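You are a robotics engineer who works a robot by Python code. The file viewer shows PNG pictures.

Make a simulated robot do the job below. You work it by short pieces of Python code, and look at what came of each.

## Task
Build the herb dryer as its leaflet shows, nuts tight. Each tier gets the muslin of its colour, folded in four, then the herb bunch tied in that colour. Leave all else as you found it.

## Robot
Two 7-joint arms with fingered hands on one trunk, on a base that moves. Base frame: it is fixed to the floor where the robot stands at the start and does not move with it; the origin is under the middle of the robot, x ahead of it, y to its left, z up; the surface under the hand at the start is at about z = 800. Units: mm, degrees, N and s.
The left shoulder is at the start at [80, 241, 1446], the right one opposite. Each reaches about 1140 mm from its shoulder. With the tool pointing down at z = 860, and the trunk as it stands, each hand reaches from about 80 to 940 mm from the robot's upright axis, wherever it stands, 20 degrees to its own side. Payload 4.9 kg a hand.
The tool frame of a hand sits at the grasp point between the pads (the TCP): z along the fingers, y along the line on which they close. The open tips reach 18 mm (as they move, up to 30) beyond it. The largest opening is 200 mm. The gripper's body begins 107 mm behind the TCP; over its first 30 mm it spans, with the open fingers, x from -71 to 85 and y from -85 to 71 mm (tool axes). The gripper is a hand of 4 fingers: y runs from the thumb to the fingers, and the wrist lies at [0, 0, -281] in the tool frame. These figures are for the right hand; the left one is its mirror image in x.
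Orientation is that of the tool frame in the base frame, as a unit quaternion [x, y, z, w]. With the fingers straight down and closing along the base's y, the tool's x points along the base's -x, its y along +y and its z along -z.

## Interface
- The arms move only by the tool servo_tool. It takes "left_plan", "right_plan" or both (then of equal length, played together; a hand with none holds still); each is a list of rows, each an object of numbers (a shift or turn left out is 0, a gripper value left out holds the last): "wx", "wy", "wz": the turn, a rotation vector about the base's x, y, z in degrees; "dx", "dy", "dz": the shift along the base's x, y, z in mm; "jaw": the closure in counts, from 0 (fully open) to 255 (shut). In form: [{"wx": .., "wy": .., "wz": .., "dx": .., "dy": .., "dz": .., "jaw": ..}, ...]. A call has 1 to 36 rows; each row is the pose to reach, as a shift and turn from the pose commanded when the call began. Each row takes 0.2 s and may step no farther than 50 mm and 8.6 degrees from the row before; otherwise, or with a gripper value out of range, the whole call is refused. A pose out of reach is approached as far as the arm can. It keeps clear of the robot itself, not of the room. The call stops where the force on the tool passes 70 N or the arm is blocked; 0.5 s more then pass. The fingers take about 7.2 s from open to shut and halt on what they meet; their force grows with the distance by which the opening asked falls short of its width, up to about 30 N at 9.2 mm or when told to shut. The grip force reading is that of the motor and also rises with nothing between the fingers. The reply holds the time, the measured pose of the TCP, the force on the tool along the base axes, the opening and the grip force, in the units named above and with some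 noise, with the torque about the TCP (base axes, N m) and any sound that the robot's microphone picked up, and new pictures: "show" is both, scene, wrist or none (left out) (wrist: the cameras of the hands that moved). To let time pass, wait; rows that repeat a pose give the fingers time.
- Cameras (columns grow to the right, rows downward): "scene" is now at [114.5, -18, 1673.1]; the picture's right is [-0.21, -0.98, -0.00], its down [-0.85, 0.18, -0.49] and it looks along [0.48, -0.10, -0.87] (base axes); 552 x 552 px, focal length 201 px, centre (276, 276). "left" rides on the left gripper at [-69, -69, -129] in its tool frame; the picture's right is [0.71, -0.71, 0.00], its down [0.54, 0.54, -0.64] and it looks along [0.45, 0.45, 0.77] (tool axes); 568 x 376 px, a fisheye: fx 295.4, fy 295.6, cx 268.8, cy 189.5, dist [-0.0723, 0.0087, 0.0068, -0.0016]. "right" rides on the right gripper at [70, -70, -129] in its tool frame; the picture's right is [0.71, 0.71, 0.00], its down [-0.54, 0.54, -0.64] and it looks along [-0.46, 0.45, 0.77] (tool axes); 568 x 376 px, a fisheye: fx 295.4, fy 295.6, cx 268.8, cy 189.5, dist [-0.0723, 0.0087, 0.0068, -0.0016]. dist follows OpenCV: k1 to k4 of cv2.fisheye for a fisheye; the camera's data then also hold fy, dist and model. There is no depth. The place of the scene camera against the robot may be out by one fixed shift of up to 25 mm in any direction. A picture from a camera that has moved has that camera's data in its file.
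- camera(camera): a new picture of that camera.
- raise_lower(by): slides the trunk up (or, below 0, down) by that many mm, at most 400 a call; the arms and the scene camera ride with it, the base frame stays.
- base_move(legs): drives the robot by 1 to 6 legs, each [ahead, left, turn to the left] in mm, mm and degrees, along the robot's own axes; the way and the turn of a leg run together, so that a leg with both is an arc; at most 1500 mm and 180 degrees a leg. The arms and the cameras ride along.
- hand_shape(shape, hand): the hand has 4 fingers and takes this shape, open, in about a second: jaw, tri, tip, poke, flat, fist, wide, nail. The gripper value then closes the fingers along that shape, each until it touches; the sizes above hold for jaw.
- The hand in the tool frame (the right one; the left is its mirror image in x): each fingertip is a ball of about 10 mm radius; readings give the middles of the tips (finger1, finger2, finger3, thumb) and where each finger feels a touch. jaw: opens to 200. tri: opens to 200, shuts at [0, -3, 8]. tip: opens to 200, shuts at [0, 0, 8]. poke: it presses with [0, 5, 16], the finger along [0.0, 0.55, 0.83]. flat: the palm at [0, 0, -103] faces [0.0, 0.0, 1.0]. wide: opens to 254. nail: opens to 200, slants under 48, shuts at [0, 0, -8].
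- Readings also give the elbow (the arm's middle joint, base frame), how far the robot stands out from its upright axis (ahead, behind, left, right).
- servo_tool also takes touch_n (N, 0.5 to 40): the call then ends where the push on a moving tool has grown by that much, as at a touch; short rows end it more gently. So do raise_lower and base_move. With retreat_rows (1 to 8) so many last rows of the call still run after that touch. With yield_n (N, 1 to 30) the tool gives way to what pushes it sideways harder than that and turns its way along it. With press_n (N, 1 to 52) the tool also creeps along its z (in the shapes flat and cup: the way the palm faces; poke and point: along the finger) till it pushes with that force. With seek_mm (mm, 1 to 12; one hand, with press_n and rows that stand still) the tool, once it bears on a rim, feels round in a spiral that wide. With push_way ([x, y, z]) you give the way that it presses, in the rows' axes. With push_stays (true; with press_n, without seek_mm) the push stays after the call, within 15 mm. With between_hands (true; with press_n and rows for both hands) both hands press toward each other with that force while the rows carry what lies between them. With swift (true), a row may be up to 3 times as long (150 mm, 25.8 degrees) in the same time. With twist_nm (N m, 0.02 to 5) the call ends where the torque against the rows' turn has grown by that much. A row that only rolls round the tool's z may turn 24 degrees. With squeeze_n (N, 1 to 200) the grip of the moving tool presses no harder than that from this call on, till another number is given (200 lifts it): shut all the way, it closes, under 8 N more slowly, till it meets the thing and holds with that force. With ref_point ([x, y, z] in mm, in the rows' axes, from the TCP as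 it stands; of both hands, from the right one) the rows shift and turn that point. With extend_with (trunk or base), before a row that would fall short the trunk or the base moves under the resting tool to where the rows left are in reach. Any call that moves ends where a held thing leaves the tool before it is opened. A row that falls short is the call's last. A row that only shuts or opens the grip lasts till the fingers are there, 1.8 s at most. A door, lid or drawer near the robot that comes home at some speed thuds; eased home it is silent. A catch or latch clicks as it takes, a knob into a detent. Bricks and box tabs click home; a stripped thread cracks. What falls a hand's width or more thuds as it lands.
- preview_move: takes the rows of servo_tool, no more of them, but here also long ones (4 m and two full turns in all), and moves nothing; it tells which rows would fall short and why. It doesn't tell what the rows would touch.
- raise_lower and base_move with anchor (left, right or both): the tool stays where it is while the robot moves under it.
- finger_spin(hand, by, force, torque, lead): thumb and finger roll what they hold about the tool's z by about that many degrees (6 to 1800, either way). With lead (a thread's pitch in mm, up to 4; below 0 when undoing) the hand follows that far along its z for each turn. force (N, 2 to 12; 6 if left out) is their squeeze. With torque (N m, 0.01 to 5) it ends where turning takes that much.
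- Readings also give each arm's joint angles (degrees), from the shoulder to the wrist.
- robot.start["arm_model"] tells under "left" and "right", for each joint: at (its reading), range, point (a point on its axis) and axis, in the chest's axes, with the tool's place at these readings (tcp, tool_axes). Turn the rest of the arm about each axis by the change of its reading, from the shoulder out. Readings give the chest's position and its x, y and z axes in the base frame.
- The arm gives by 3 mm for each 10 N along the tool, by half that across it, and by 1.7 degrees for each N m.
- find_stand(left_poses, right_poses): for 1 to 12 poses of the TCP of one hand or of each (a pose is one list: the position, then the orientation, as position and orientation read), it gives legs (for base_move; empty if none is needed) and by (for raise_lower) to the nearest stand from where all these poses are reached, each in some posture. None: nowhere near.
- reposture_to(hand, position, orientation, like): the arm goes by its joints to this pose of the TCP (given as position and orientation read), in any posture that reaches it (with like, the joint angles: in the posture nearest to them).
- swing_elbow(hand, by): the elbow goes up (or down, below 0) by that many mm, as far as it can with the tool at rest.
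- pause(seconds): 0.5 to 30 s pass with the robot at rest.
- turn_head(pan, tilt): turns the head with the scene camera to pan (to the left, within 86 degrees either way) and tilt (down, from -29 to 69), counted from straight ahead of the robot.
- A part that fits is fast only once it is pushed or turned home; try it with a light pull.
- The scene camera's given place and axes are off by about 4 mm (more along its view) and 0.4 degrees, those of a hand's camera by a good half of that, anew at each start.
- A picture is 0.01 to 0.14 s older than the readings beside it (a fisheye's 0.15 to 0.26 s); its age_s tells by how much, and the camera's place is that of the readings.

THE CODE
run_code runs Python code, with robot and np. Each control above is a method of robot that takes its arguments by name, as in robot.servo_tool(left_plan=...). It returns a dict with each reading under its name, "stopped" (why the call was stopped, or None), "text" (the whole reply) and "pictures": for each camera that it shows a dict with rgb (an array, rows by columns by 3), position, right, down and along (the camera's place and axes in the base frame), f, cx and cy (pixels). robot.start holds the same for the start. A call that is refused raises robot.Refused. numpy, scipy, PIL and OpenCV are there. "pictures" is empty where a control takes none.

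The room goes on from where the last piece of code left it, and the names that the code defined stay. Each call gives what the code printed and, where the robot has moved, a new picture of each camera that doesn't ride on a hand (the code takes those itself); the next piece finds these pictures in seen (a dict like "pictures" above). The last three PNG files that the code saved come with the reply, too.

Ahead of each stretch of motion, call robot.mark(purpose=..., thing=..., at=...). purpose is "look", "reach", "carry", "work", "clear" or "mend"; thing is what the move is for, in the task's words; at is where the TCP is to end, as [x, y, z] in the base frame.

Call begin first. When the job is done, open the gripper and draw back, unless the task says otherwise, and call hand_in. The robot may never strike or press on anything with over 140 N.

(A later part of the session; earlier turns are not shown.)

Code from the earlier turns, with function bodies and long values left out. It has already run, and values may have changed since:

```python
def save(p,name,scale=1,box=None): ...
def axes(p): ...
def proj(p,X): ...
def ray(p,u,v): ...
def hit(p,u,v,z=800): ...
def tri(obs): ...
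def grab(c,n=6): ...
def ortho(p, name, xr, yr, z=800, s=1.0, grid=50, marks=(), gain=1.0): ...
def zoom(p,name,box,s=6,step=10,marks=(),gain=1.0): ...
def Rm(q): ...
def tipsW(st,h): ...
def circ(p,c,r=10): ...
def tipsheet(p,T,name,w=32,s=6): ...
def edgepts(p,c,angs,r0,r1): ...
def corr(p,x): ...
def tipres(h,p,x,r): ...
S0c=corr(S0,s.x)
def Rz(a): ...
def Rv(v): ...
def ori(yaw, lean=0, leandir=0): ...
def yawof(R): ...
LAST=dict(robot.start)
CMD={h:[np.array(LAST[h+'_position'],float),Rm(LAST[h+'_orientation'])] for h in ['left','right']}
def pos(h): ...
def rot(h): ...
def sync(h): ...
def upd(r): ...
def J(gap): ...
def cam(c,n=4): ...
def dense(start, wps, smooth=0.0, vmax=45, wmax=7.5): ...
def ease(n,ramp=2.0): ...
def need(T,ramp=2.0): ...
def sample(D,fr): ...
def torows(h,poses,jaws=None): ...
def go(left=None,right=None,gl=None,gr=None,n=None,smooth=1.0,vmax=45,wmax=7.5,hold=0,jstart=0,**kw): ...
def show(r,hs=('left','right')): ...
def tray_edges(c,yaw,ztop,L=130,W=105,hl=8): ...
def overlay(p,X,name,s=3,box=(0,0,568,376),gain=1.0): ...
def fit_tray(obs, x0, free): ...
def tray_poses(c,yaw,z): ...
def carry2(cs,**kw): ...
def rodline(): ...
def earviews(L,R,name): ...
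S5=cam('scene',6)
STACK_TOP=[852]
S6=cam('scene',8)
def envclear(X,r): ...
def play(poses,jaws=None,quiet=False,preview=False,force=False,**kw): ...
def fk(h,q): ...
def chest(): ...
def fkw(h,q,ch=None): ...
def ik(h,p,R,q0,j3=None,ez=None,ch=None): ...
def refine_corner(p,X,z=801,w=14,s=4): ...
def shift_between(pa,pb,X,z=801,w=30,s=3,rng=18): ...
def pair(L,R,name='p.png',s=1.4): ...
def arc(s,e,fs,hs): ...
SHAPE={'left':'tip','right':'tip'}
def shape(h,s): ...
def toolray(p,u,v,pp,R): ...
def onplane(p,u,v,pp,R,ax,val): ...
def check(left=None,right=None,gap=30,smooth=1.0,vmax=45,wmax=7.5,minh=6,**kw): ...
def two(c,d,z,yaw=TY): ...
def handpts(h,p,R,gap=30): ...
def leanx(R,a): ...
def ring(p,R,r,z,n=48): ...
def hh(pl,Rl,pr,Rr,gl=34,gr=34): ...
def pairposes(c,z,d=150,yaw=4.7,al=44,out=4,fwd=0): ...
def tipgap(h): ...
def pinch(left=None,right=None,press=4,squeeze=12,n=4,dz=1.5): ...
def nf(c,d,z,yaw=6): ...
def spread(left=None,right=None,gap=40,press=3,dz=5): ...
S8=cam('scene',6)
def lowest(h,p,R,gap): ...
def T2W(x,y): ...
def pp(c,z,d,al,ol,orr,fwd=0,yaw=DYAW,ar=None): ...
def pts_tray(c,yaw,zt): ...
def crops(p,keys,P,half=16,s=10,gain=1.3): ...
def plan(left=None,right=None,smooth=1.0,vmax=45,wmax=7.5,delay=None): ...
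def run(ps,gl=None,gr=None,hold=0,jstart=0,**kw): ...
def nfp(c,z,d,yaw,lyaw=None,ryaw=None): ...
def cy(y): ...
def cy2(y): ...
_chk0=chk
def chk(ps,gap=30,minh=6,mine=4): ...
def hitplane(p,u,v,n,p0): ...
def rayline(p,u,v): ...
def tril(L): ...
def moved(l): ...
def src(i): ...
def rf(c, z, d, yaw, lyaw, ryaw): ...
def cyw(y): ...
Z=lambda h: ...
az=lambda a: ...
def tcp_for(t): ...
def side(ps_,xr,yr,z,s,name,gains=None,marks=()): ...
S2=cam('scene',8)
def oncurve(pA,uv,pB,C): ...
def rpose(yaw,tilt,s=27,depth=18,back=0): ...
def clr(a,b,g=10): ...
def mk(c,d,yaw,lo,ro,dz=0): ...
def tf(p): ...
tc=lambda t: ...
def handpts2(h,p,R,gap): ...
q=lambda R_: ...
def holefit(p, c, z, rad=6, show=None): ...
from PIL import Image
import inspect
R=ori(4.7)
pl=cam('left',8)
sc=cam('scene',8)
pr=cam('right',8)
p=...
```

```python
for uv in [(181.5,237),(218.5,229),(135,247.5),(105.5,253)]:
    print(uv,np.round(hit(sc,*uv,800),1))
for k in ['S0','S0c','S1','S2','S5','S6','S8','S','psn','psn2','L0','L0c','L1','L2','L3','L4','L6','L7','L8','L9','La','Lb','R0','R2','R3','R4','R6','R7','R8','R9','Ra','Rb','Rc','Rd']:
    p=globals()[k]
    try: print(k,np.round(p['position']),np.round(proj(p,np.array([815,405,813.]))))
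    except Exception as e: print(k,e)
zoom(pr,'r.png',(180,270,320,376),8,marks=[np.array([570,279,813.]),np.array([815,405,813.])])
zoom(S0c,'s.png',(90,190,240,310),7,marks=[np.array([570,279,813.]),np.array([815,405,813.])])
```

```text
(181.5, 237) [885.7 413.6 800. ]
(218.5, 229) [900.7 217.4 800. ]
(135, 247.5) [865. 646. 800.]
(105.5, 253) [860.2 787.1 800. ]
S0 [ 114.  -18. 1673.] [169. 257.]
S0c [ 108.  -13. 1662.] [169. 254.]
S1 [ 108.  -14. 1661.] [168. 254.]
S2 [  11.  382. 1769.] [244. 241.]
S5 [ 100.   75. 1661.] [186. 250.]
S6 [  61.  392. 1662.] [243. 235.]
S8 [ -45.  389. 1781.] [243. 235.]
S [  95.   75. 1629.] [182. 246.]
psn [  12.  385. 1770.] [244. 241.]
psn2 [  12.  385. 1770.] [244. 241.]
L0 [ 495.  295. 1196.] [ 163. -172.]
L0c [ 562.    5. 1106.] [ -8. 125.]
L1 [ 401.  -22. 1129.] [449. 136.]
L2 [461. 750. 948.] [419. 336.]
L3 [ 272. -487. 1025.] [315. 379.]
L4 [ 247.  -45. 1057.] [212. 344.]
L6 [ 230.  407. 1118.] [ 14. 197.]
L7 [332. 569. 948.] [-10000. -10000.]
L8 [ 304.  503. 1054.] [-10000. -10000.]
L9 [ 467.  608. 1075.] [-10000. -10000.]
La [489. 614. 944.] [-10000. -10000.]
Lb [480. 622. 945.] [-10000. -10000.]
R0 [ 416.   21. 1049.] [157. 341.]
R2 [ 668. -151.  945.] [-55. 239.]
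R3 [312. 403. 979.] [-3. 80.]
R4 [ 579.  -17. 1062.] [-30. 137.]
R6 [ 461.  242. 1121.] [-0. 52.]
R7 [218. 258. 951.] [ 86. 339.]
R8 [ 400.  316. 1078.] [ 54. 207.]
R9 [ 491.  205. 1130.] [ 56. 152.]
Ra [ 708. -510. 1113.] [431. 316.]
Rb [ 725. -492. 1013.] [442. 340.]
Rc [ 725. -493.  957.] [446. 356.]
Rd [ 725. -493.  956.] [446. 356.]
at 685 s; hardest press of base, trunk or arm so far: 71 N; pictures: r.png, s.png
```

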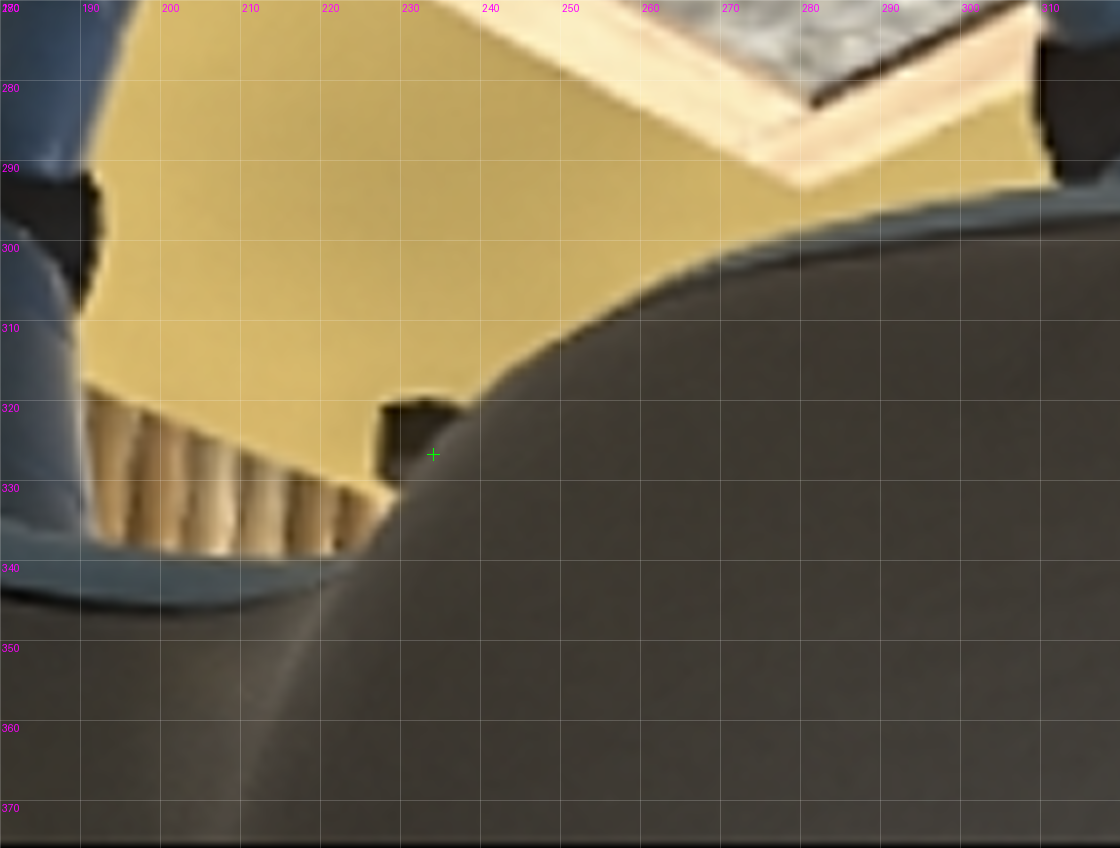

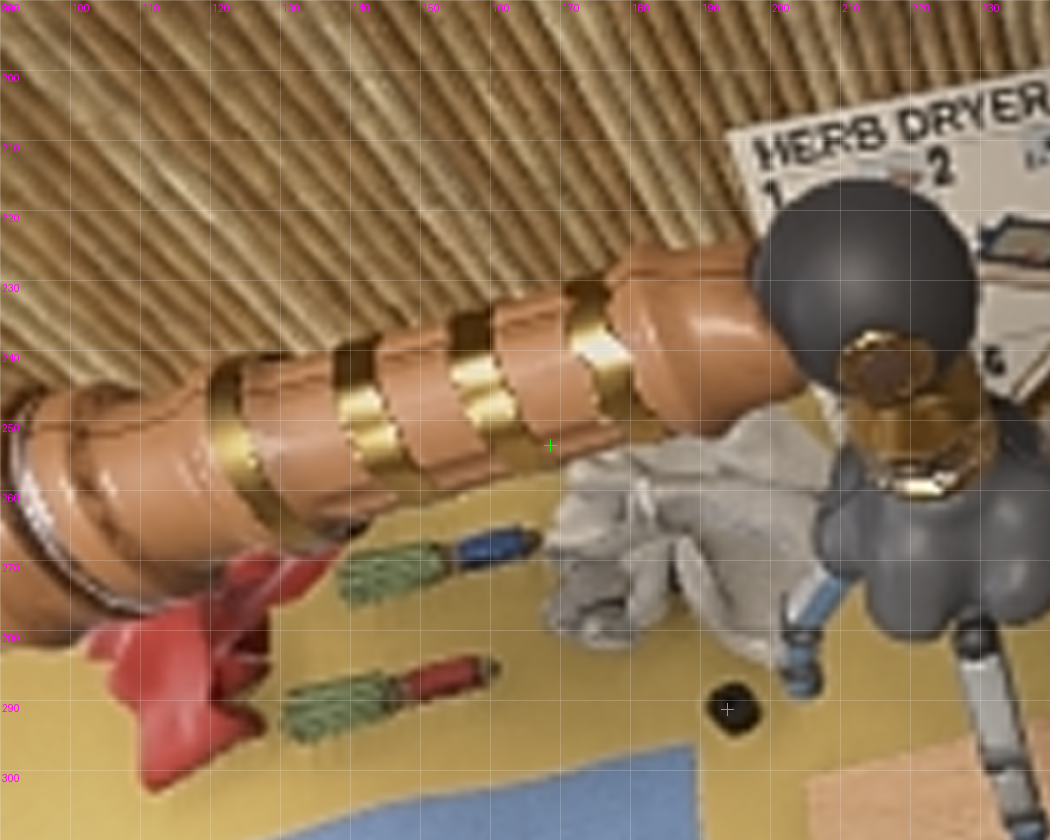

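```python
from scipy.ndimage import map_coordinates, gaussian_filter
def wallimg(p,d,ys,zs,yaw=4.5):
    Y,Z=np.meshgrid(ys,zs)
    X=np.stack([d-np.tan(np.radians(yaw))*(Y-400),Y,Z],-1).reshape(-1,3)
    uv=np.array(proj(p,X))
    if uv.shape[0]==2 and uv.shape[1]!=2: uv=uv.T
    g=p['rgb'].astype(float).mean(2)
    return map_coordinates(g,[uv[:,1],uv[:,0]],order=1).reshape(Y.shape)
ys=np.arange(250,650,2.); zs=np.arange(1600,1250,-4.)
for a,b in [(S2,sc),(S8,S5),(S6,S0c)]:
    res=[]
    for d in np.arange(850,1100,3):
        A=wallimg(a,d,ys,zs); B=wallimg(b,d,ys,zs)
        A-=gaussian_filter(A,15); B-=gaussian_filter(B,15)
        res.append((round((A*B).sum()/np.sqrt((A*A).sum()*(B*B).sum()),2),d))
    print(sorted(res)[::-1][:6])
im=np.hstack([S2['rgb'],S8['rgb']]); Image.fromarray(im).save('s.png')
```

```text
[(np.float64(0.46), np.int64(925)), (np.float64(0.46), np.int64(922)), (np.float64(0.43), np.int64(919)), (np.float64(0.42), np.int64(928)), (np.float64(0.37), np.int64(916)), (np.float64(0.35), np.int64(931))]
[(np.float64(0.5), np.int64(925)), (np.float64(0.49), np.int64(922)), (np.float64(0.46), np.int64(928)), (np.float64(0.45), np.int64(919)), (np.float64(0.4), np.int64(931)), (np.float64(0.37), np.int64(916))]
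[(np.float64(0.46), np.int64(925)), (np.float64(0.45), np.int64(922)), (np.float64(0.44), np.int64(928)), (np.float64(0.4), np.int64(1075)), (np.float64(0.4), np.int64(1072)), (np.float64(0.4), np.int64(919))]
at 685 s; hardest press of base, trunk or arm so far: 71 N; pictures: s.png
```

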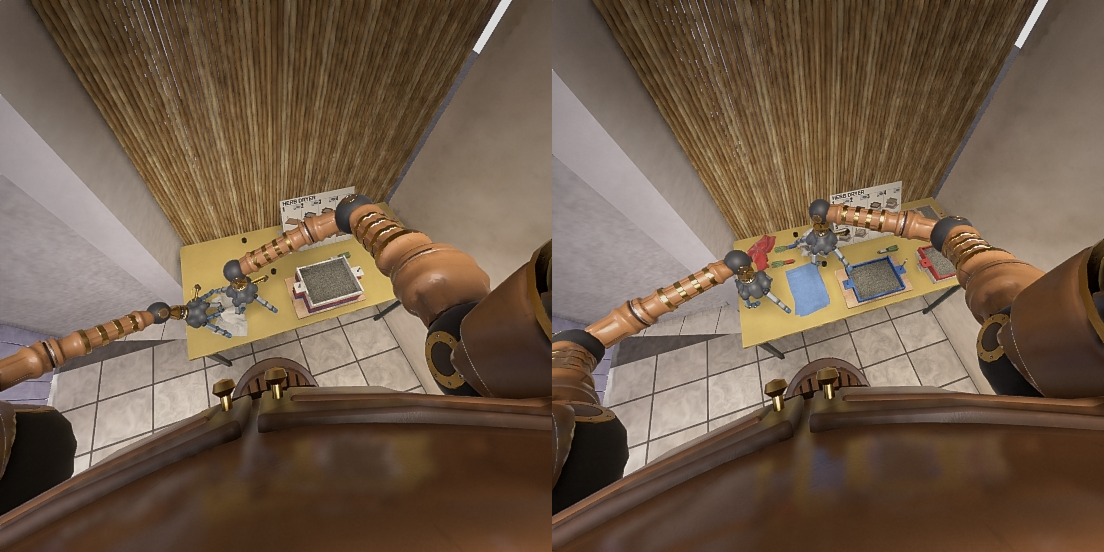

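```python
robot.mark(purpose='clear',thing='lid',at=[409,38,1010])
R=ori(4.8)
r=go(right=[(np.array([409.4,37.5,953.5]),R)],gr=104,n=1,hold=2)
print(LAST['right_fingertips'])
```

```text
t 686.2 stopped: None base [-11.4, 90.0, -0.4] chest z 1413.1
  right [409.1, 38.3, 954.6] yaw 5.0 z [ 0.    -0.002 -1.   ] F [0.8, -0.9, 2.8] gap 67.3 gf 0.0 elb [432.0, -374.0, 1276.0] J [36, 74, -109, 132, 65, -87, 4]
   > right_touch: [[57.8, 1.5, 18.8], -, [-57.0, 1.1, 19.0], -]
[[58.2, 0.0, 7.4], [0.1, 32.6, 6.9], [-58.8, 0.2, 7.5], [0.2, -34.6, 7.8]]
at 686 s; hardest press of base, trunk or arm so far: 71 N; pictures: scene
```

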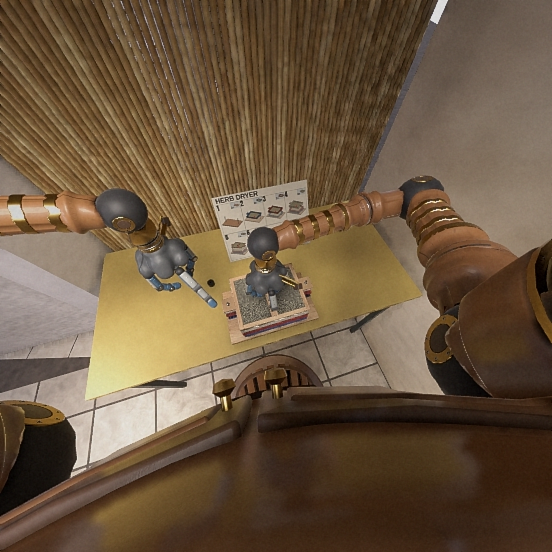

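```python
r=go(right=[(np.array([409.4,37.5,1012]),R)],gr=104,vmax=25)
pr=cam('right',6); pl=cam('left',8); sc=cam('scene',8)
zoom(pl,'l.png',(310,0,568,200),4)
Image.fromarray(pr['rgb']).resize((1136,752),Image.LANCZOS).save('r.png')
zoom(sc,'s.png',(215,260,325,350),10)
```

```text
t 687.7 stopped: None base [-11.4, 90.0, -0.4] chest z 1413.1
  right [408.6, 38.1, 1011.7] yaw 5.0 z [ 0.    -0.002 -1.   ] F [1.7, 0.1, -2.3] gap 109.5 gf 0.1 elb [440.0, -375.0, 1302.0] J [35, 77, -103, 135, 72, -91, 6]
at 688 s; hardest press of base, trunk or arm so far: 71 N; pictures: scene, l.png, r.png, s.png
```

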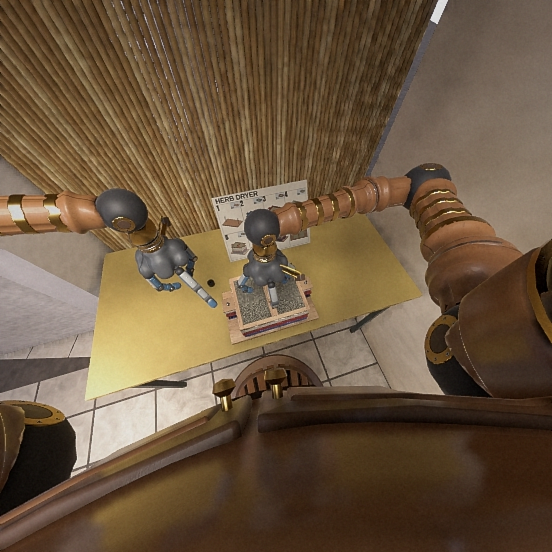

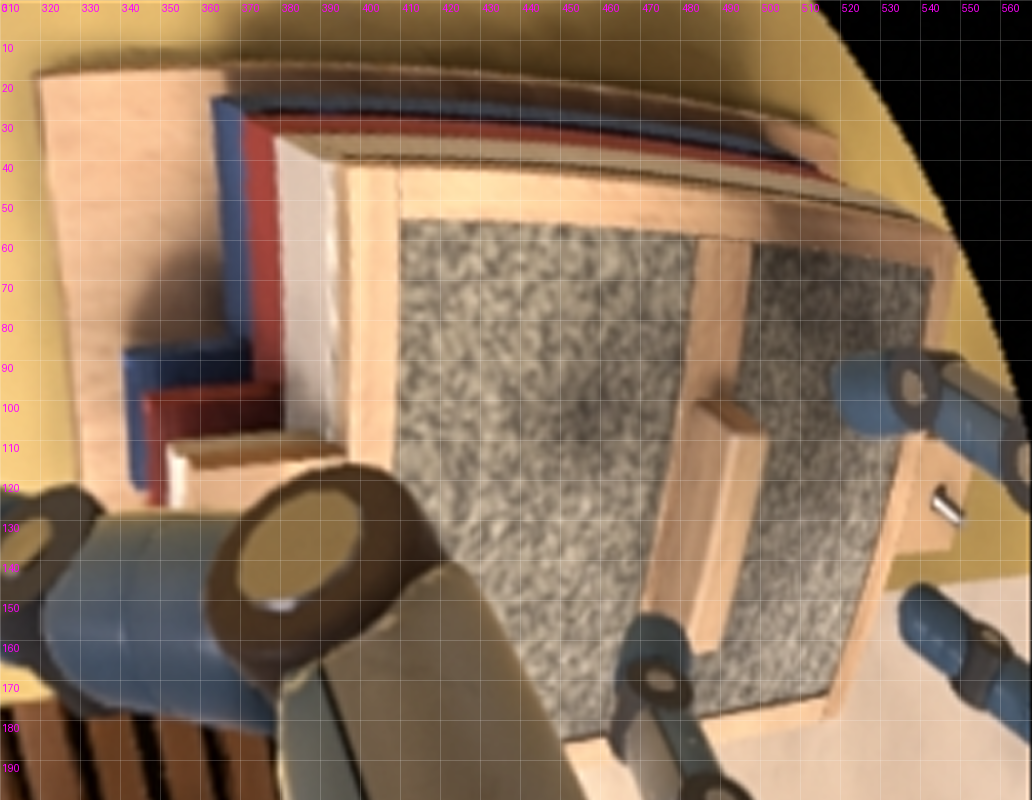

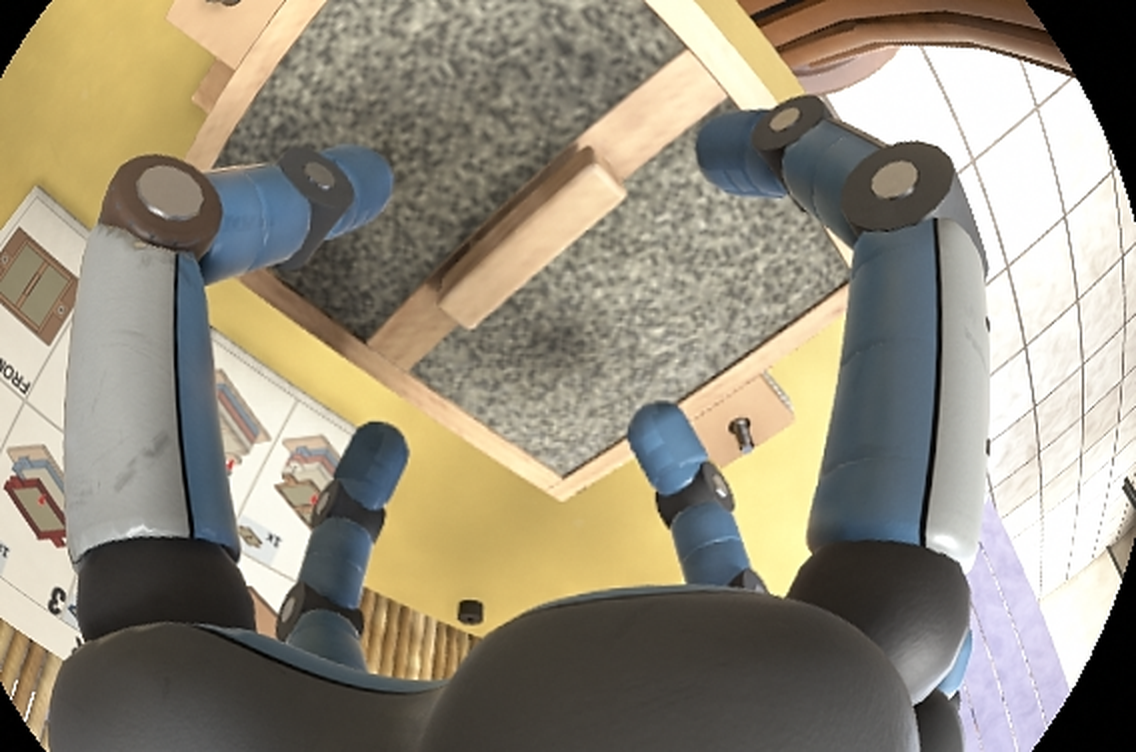

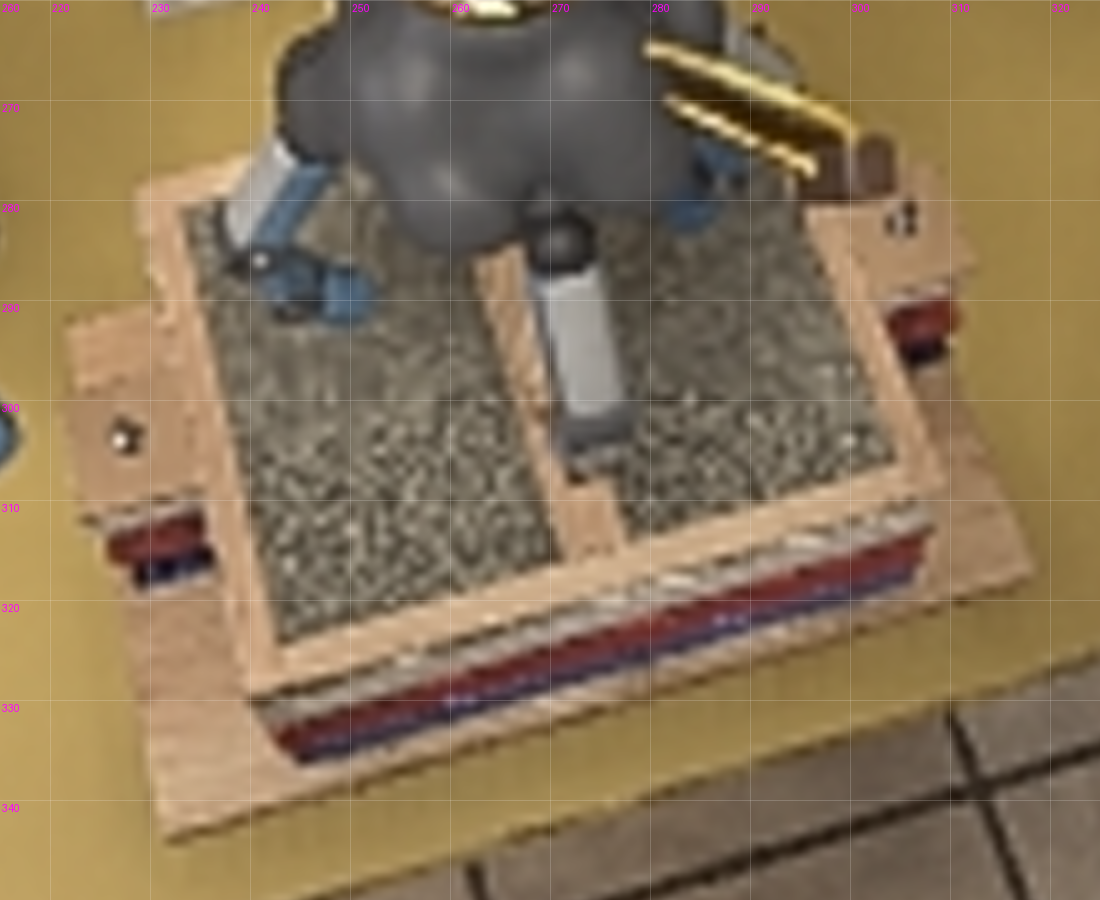

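```python
STACK_TOP[0]=935
_env0=envclear
def envclear(X,r):
    d=_env0(X,r)
    Q=(X-[408.5,37.2,0])@Rz(4.7)
    def box(c,hs): q=np.abs(Q-c)-hs; return (np.linalg.norm(np.maximum(q,0),axis=1)+np.minimum(q.max(1),0)-r).min()
    d['tier']=min(d['tier'],box([0,0,875],[105,128,60]))
    d['handle']=box([0,0,946],[40,9,13])
    d['wall']=(538-Q[:,0]-r).min()
    return d
SHAPE['right']='tip'
N1=np.array([570,277.]); N2=np.array([815,405.])
wl=[(np.array([620,400,1040.]),ori(-25)),(np.array([790,405,960.]),ori(-62)),(np.array([812,405,905.]),ori(-62))]
wr=[(np.array([500,170,1012.]),ori(-5)),(np.array([565,270,975.]),ori(-15)),(np.array([570,277,905.]),ori(-15))]
ps=plan(wl,wr,smooth=1.0,vmax=35,delay={'right':3})
chk(ps,{'left':55,'right':130})
play(ps,preview=True)
SHAPE['right']='jaw'
```

```text
18 rows, clearance {'hands': (53, 12.0), 'Lwall': (36, 18.0), 'Rtier': (35, 12.3), 'Rhandle': (35, 6.0)}
every row is in reach
at 688 s; hardest press of base, trunk or arm so far: 71 N; pictures: scene
```

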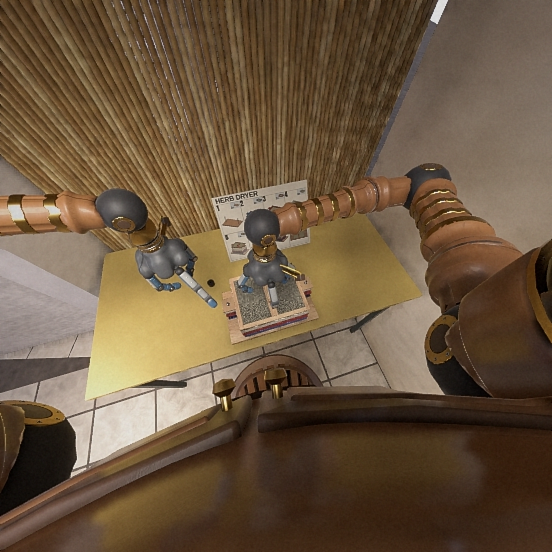

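```python
robot.mark(purpose='reach',thing='nuts',at=[570,277,905])
shape('right','tip')
ps=plan(wl,wr,smooth=1.0,vmax=35,delay={'right':3})
r=run(ps,gl=56,gr=56)
NL=cam('left',6); NR=cam('right',6); sc=cam('scene',4)
Image.fromarray(NR['rgb']).resize((1136,752),Image.LANCZOS).save('r.png')
Image.fromarray(NL['rgb']).resize((1136,752),Image.LANCZOS).save('l.png')
```

```text
t 692.8 stopped: None base [-11.5, 90.0, -0.4] chest z 1413.8
  left [810.3, 405.6, 905.0] yaw -61.7 z [-0.006 -0.006 -1.   ] F [-1.8, 3.2, -0.4] gap 55.8 gf 0.1 elb [449.0, 555.0, 1339.0] J [37, 82, -110, 64, -88, 69, -123]
  right [569.6, 278.1, 905.0] yaw -14.7 z [-0.004  0.002 -1.   ] F [0.2, -0.1, -0.4] gap 54.6 gf 0.1 elb [484.0, -126.0, 1256.0] J [1, 70, -96, 84, 70, -82, 9]
at 693 s; hardest press of base, trunk or arm so far: 71 N; pictures: scene, r.png, l.png
```

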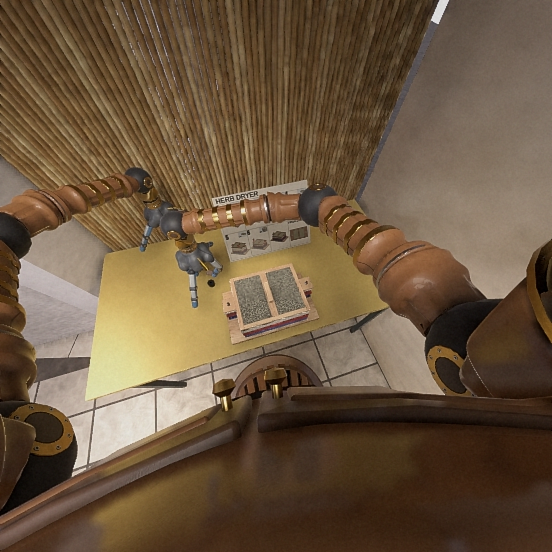

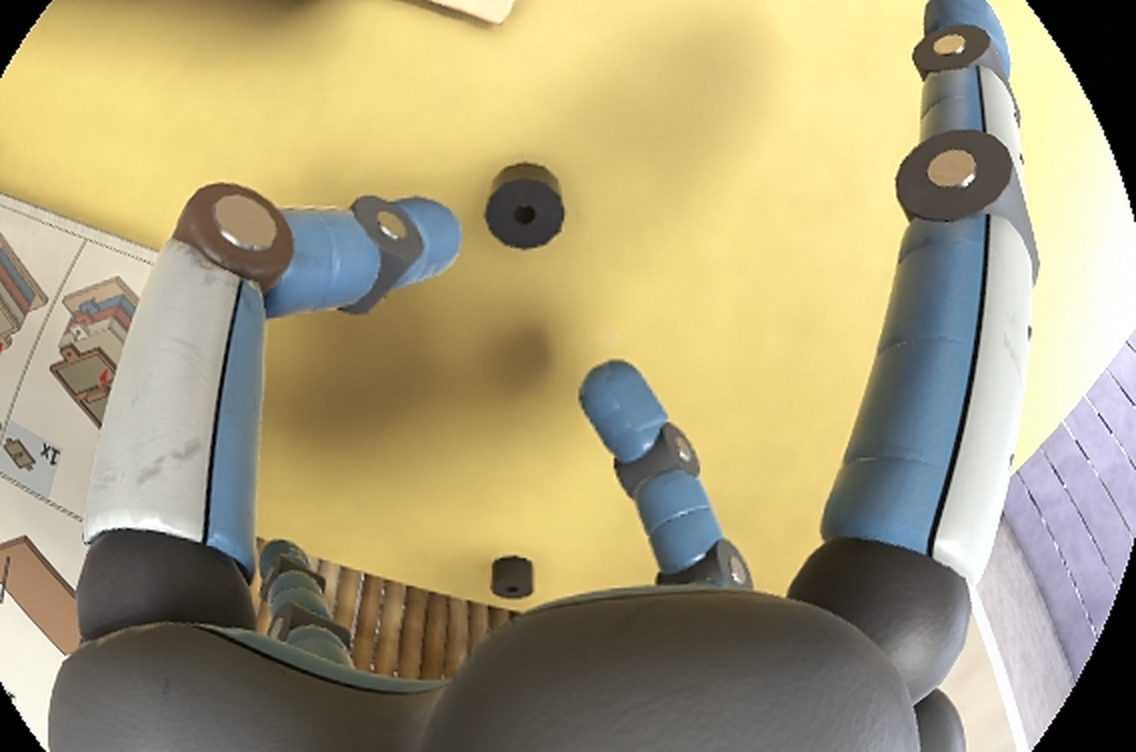

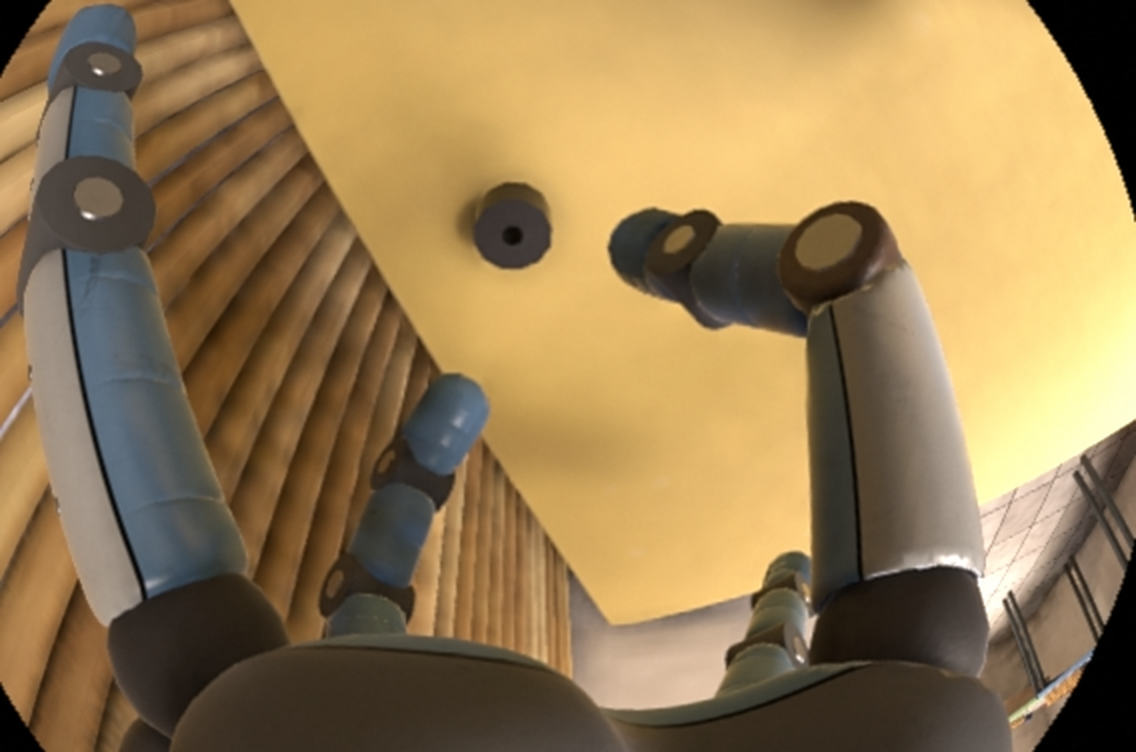

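```python
zoom(NR,'r.png',(232,72,292,132),14,step=5,gain=2.0)
zoom(NL,'l.png',(226,82,286,142),14,step=5,gain=2.0)
zoom(NR,'r2.png',(236,268,276,308),20,step=5,gain=2.0)
import cv2
from scipy.optimize import least_squares
def darkcontour(p,box,s=6):
    x0,y0,x1,y1=box
    im=cv2.resize(p['rgb'][y0:y1,x0:x1].astype(np.float32),None,fx=s,fy=s,interpolation=cv2.INTER_CUBIC)
    g=im[...,0]+im[...,1]-1.0*im[...,2]
    return g
for p,box in ((NR,(232,72,292,132)),(NL,(226,82,286,142))):
    g=darkcontour(p,box); print(np.round(g[180,::12]))
```

```text
[258. 256. 245. 239. 232. 228. 111.  56.  58.  59.  60.  60.  60.  62.
  62.  79.  62.  63.  62.  62.  61.  63.  62.  62.  84. 227. 264. 266.
 273. 281.]
[222. 193. 159. 142. 133. 114.  77.  61.  60.  62.  62.  63.  65.  63.
  63.  60.  63.  65.  66.  67.  68.  69.  69.  70. 103. 234. 284. 287.
 293. 299.]
at 693 s; hardest press of base, trunk or arm so far: 71 N; pictures: r.png, l.png, r2.png
```

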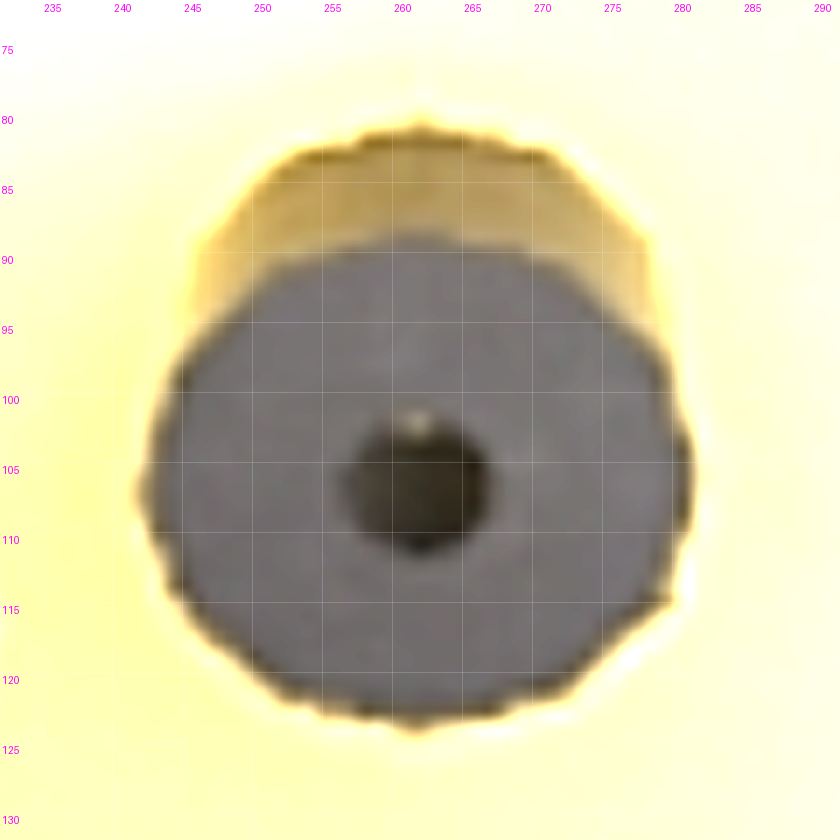

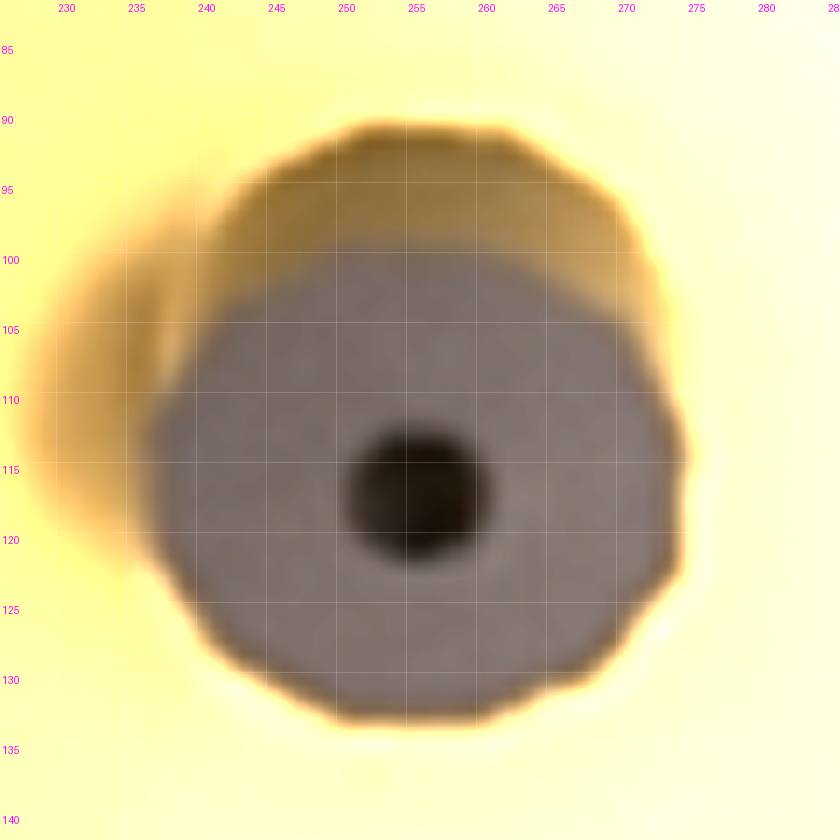

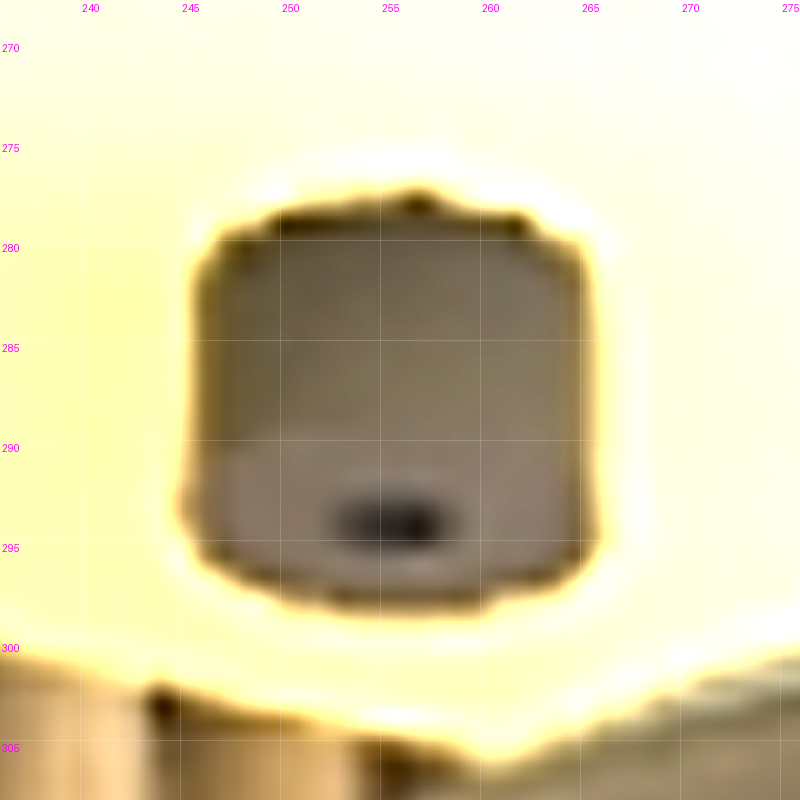

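```python
print(pos('left'),pos('right'),LAST['time_s'])
# nut 2 top centre seen by both hands
P2=tri([(NL,255.4,116.9),(NR,255.0,293.7)]); print(P2)
# vertex pixels (zoom coordinates -> pixel centres)
def zp(box,s,pts): return [(box[0]+x/s-0.5,box[1]+y/s-0.5) for x,y in pts]
topR=zp((232,72),14,[(417,232),(562,265),(668,365),(697,480),(672,603),(568,698),(416,730),(282,700),(170,595),(137,492),(172,370),(270,265)])
botR=zp((232,72),14,[(420,125),(548,152),(648,240),(298,155),(198,245)])
topL=zp((226,82),14,[(342,724),(490,724),(612,668),(682,568),(688,445),(205,645),(140,545),(140,425)])
botL=zp((226,82),14,[(355,124),(508,128),(622,200),(235,185)])
for nm,p,top,bot in (('R',NR,topR,botR),('L',NL,topL,botL)):
    def res(q):
        x,y,r,h,ph=q; out=[]
        for pts,z in((top,800+h),(bot,800)):
            for u,v in pts:
                X=hit(p,u,v,z); a=np.degrees(np.arctan2(X[1]-y,X[0]-x)); k=np.round((a-ph)/30)*30+ph
                out+=[X[0]-x-r*np.cos(np.radians(k)),X[1]-y-r*np.sin(np.radians(k))]
        return out
    c=np.mean([hit(p,u,v,820) for u,v in top],0) if nm=='R' else hit(p,255.4,116.9,820)
    best=min([least_squares(res,[c[0],c[1],15,20,ph]) for ph in (0,10,20)],key=lambda s:s.cost)
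    print(nm,np.round(best.x,2),'rms',np.sqrt(2*best.cost/len(best.fun)).round(2))
print(hit(NR,261.4,105.9,820),hit(NL,255.4,116.9,820))
```

```text
[810.3 405.6 905. ] [569.6 278.1 905. ] 692.8
(array([822.68537287, 408.05228537, 816.9243306 ]), array([0.5, 0.5]))
R [5.6992e+02 2.7680e+02 1.5680e+01 1.9440e+01 2.4000e-01] rms 0.35
L [822.59 406.38  16.03  18.53  25.49] rms 0.36
[569.54265358 276.55160962 820.        ] [822.22190238 406.19848405 820.        ]
at 693 s; hardest press of base, trunk or arm so far: 71 N; pictures: none, as the robot has not moved
```

```python
print(tri([(NL,255.9,117.4),(NR,255.5,294.2)]))
FIT={}
for nm,p,top,bot in (('R',NR,topR,botR),('L',NL,topL,botL)):
    top=[(u+.5,v+.5) for u,v in top]; bot=[(u+.5,v+.5) for u,v in bot]
    def res(q):
        x,y,r,h,ph=q; out=[]
        for pts,z in((top,800+h),(bot,800)):
            for u,v in pts:
                X=hit(p,u,v,z); a=np.degrees(np.arctan2(X[1]-y,X[0]-x)); k=np.round((a-ph)/30)*30+ph
                out+=[X[0]-x-r*np.cos(np.radians(k)),X[1]-y-r*np.sin(np.radians(k))]
        return out
    c=np.mean([hit(p,u,v,818) for u,v in top],0) if nm=='R' else hit(p,255.9,117.4,818)
    best=min([least_squares(res,[c[0],c[1],15,20,ph]) for ph in (0,10,20)],key=lambda s:s.cost)
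    FIT[nm]=best.x; print(nm,np.round(best.x,2))
print(hit(NR,261.9,106.4,818),hit(NL,255.9,117.4,818))
print(LAST['left_fingertips'],LAST['right_fingertips'])
# check camera calibration against own fingertips
for p,h,nm in((NR,'right','r.png'),(NL,'left','l.png')):
    T=tipsW(LAST,h); zoom(p,nm,(170,70,400,260),4,step=0,marks=list(T))
```

```text
(array([822.25076393, 408.44248154, 817.78825447]), array([0.7, 0.7]))
R [570.12 277.38  15.7   19.38  30.26]
L [822.34 406.95  16.05  18.5   25.49]
[570.49647064 277.52591532 818.        ] [822.33690446 407.62860654 818.        ]
[[-145.9, 0.9, -12.9], [0.1, 37.6, 8.1], [146.3, 0.0, -12.1], [0.7, -38.2, 8.1]] [[145.8, 0.1, -12.9], [-0.1, 36.9, 8.1], [-143.7, -0.6, -12.0], [-0.4, -37.9, 7.6]]
at 693 s; hardest press of base, trunk or arm so far: 71 N; pictures: r.png, l.png
```

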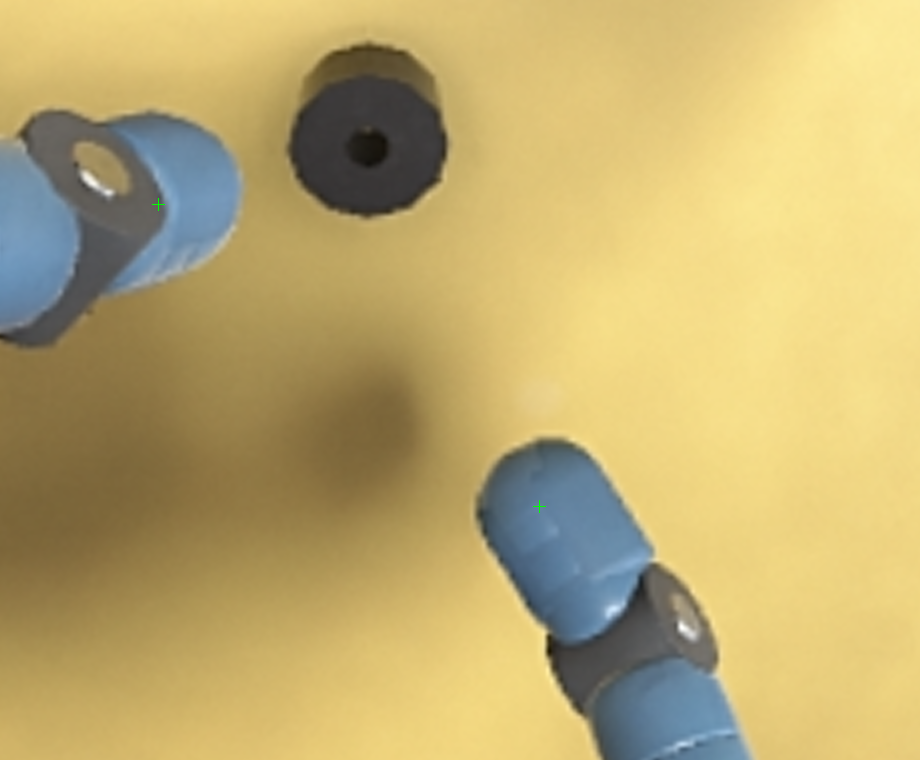

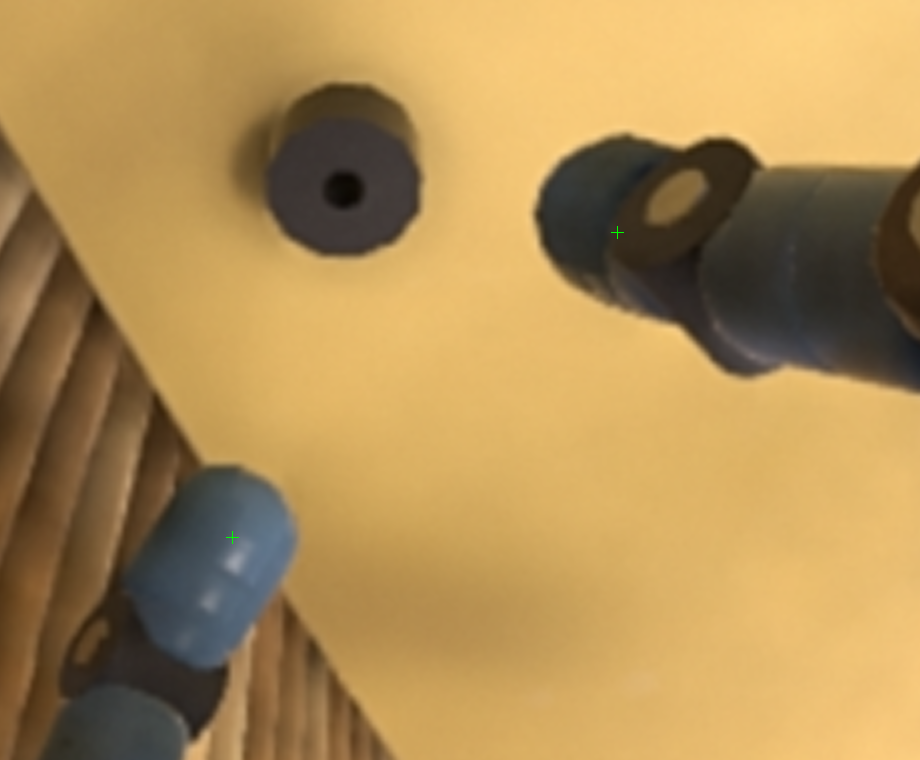

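```python
N1=np.array([570.3,277.3]); N2=np.array([822.3,407.3])
RL=ori(-79.5); RR=ori(-14.8)
offL=(CMD['left'][0]-pos('left'))[:2]; offR=(CMD['right'][0]-pos('right'))[:2]; print(offL,offR)
wl=[(np.array([*(N2+0.5*offL),855.]),RL),(np.array([*(N2+0.5*offL),821.]),RL)]
wr=[(np.array([*(N1+0.5*offR),855.]),RR),(np.array([*(N1+0.5*offR),821.]),RR)]
ps=plan(wl,wr,vmax=20)
chk(ps,50)
robot.mark(purpose='reach',thing='nuts',at=[570,277,821])
r=run(ps,gl=46,gr=46)
NL2=cam('left',6); NR2=cam('right',6)
for p,h,nm in((NR2,'right','r.png'),(NL2,'left','l.png')):
    zoom(p,nm,(190,90,350,240),6,step=10,marks=[np.array([*pos(h)[:2],818.5])],gain=1.5)
print(holefit(NR2,N1,818.5),holefit(NL2,N2,818.5))
```

```text
[ 1.7 -0.6] [ 0.4 -1.1]
6 rows, clearance {'hands': (102, 6.0), 'Lwall': (21, 6.0), 'Ltable': (2, 6.0), 'Rtier': (37, 6.0), 'Rtable': (2, 6.0)}
t 694.9 stopped: None base [-11.4, 90.0, -0.4] chest z 1412.7
  left [822.0, 407.6, 820.9] yaw -79.4 z [-0.007 -0.002 -1.   ] F [-1.7, 1.8, -0.7] gap 45.5 gf 0.0 elb [457.0, 513.0, 1283.0] J [31, 75, -111, 51, -89, 65, -147]
  right [570.3, 277.2, 820.5] yaw -14.7 z [-0.004  0.002 -1.   ] F [0.8, -0.6, -0.6] gap 45.4 gf 0.1 elb [467.0, -113.0, 1217.1] J [-1, 65, -99, 76, 67, -76, 6]
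(array([570.96, 277.63]), 4.4) (array([822.86, 407.94]), 4.3)
at 695 s; hardest press of base, trunk or arm so far: 71 N; pictures: scene, r.png, l.png
```

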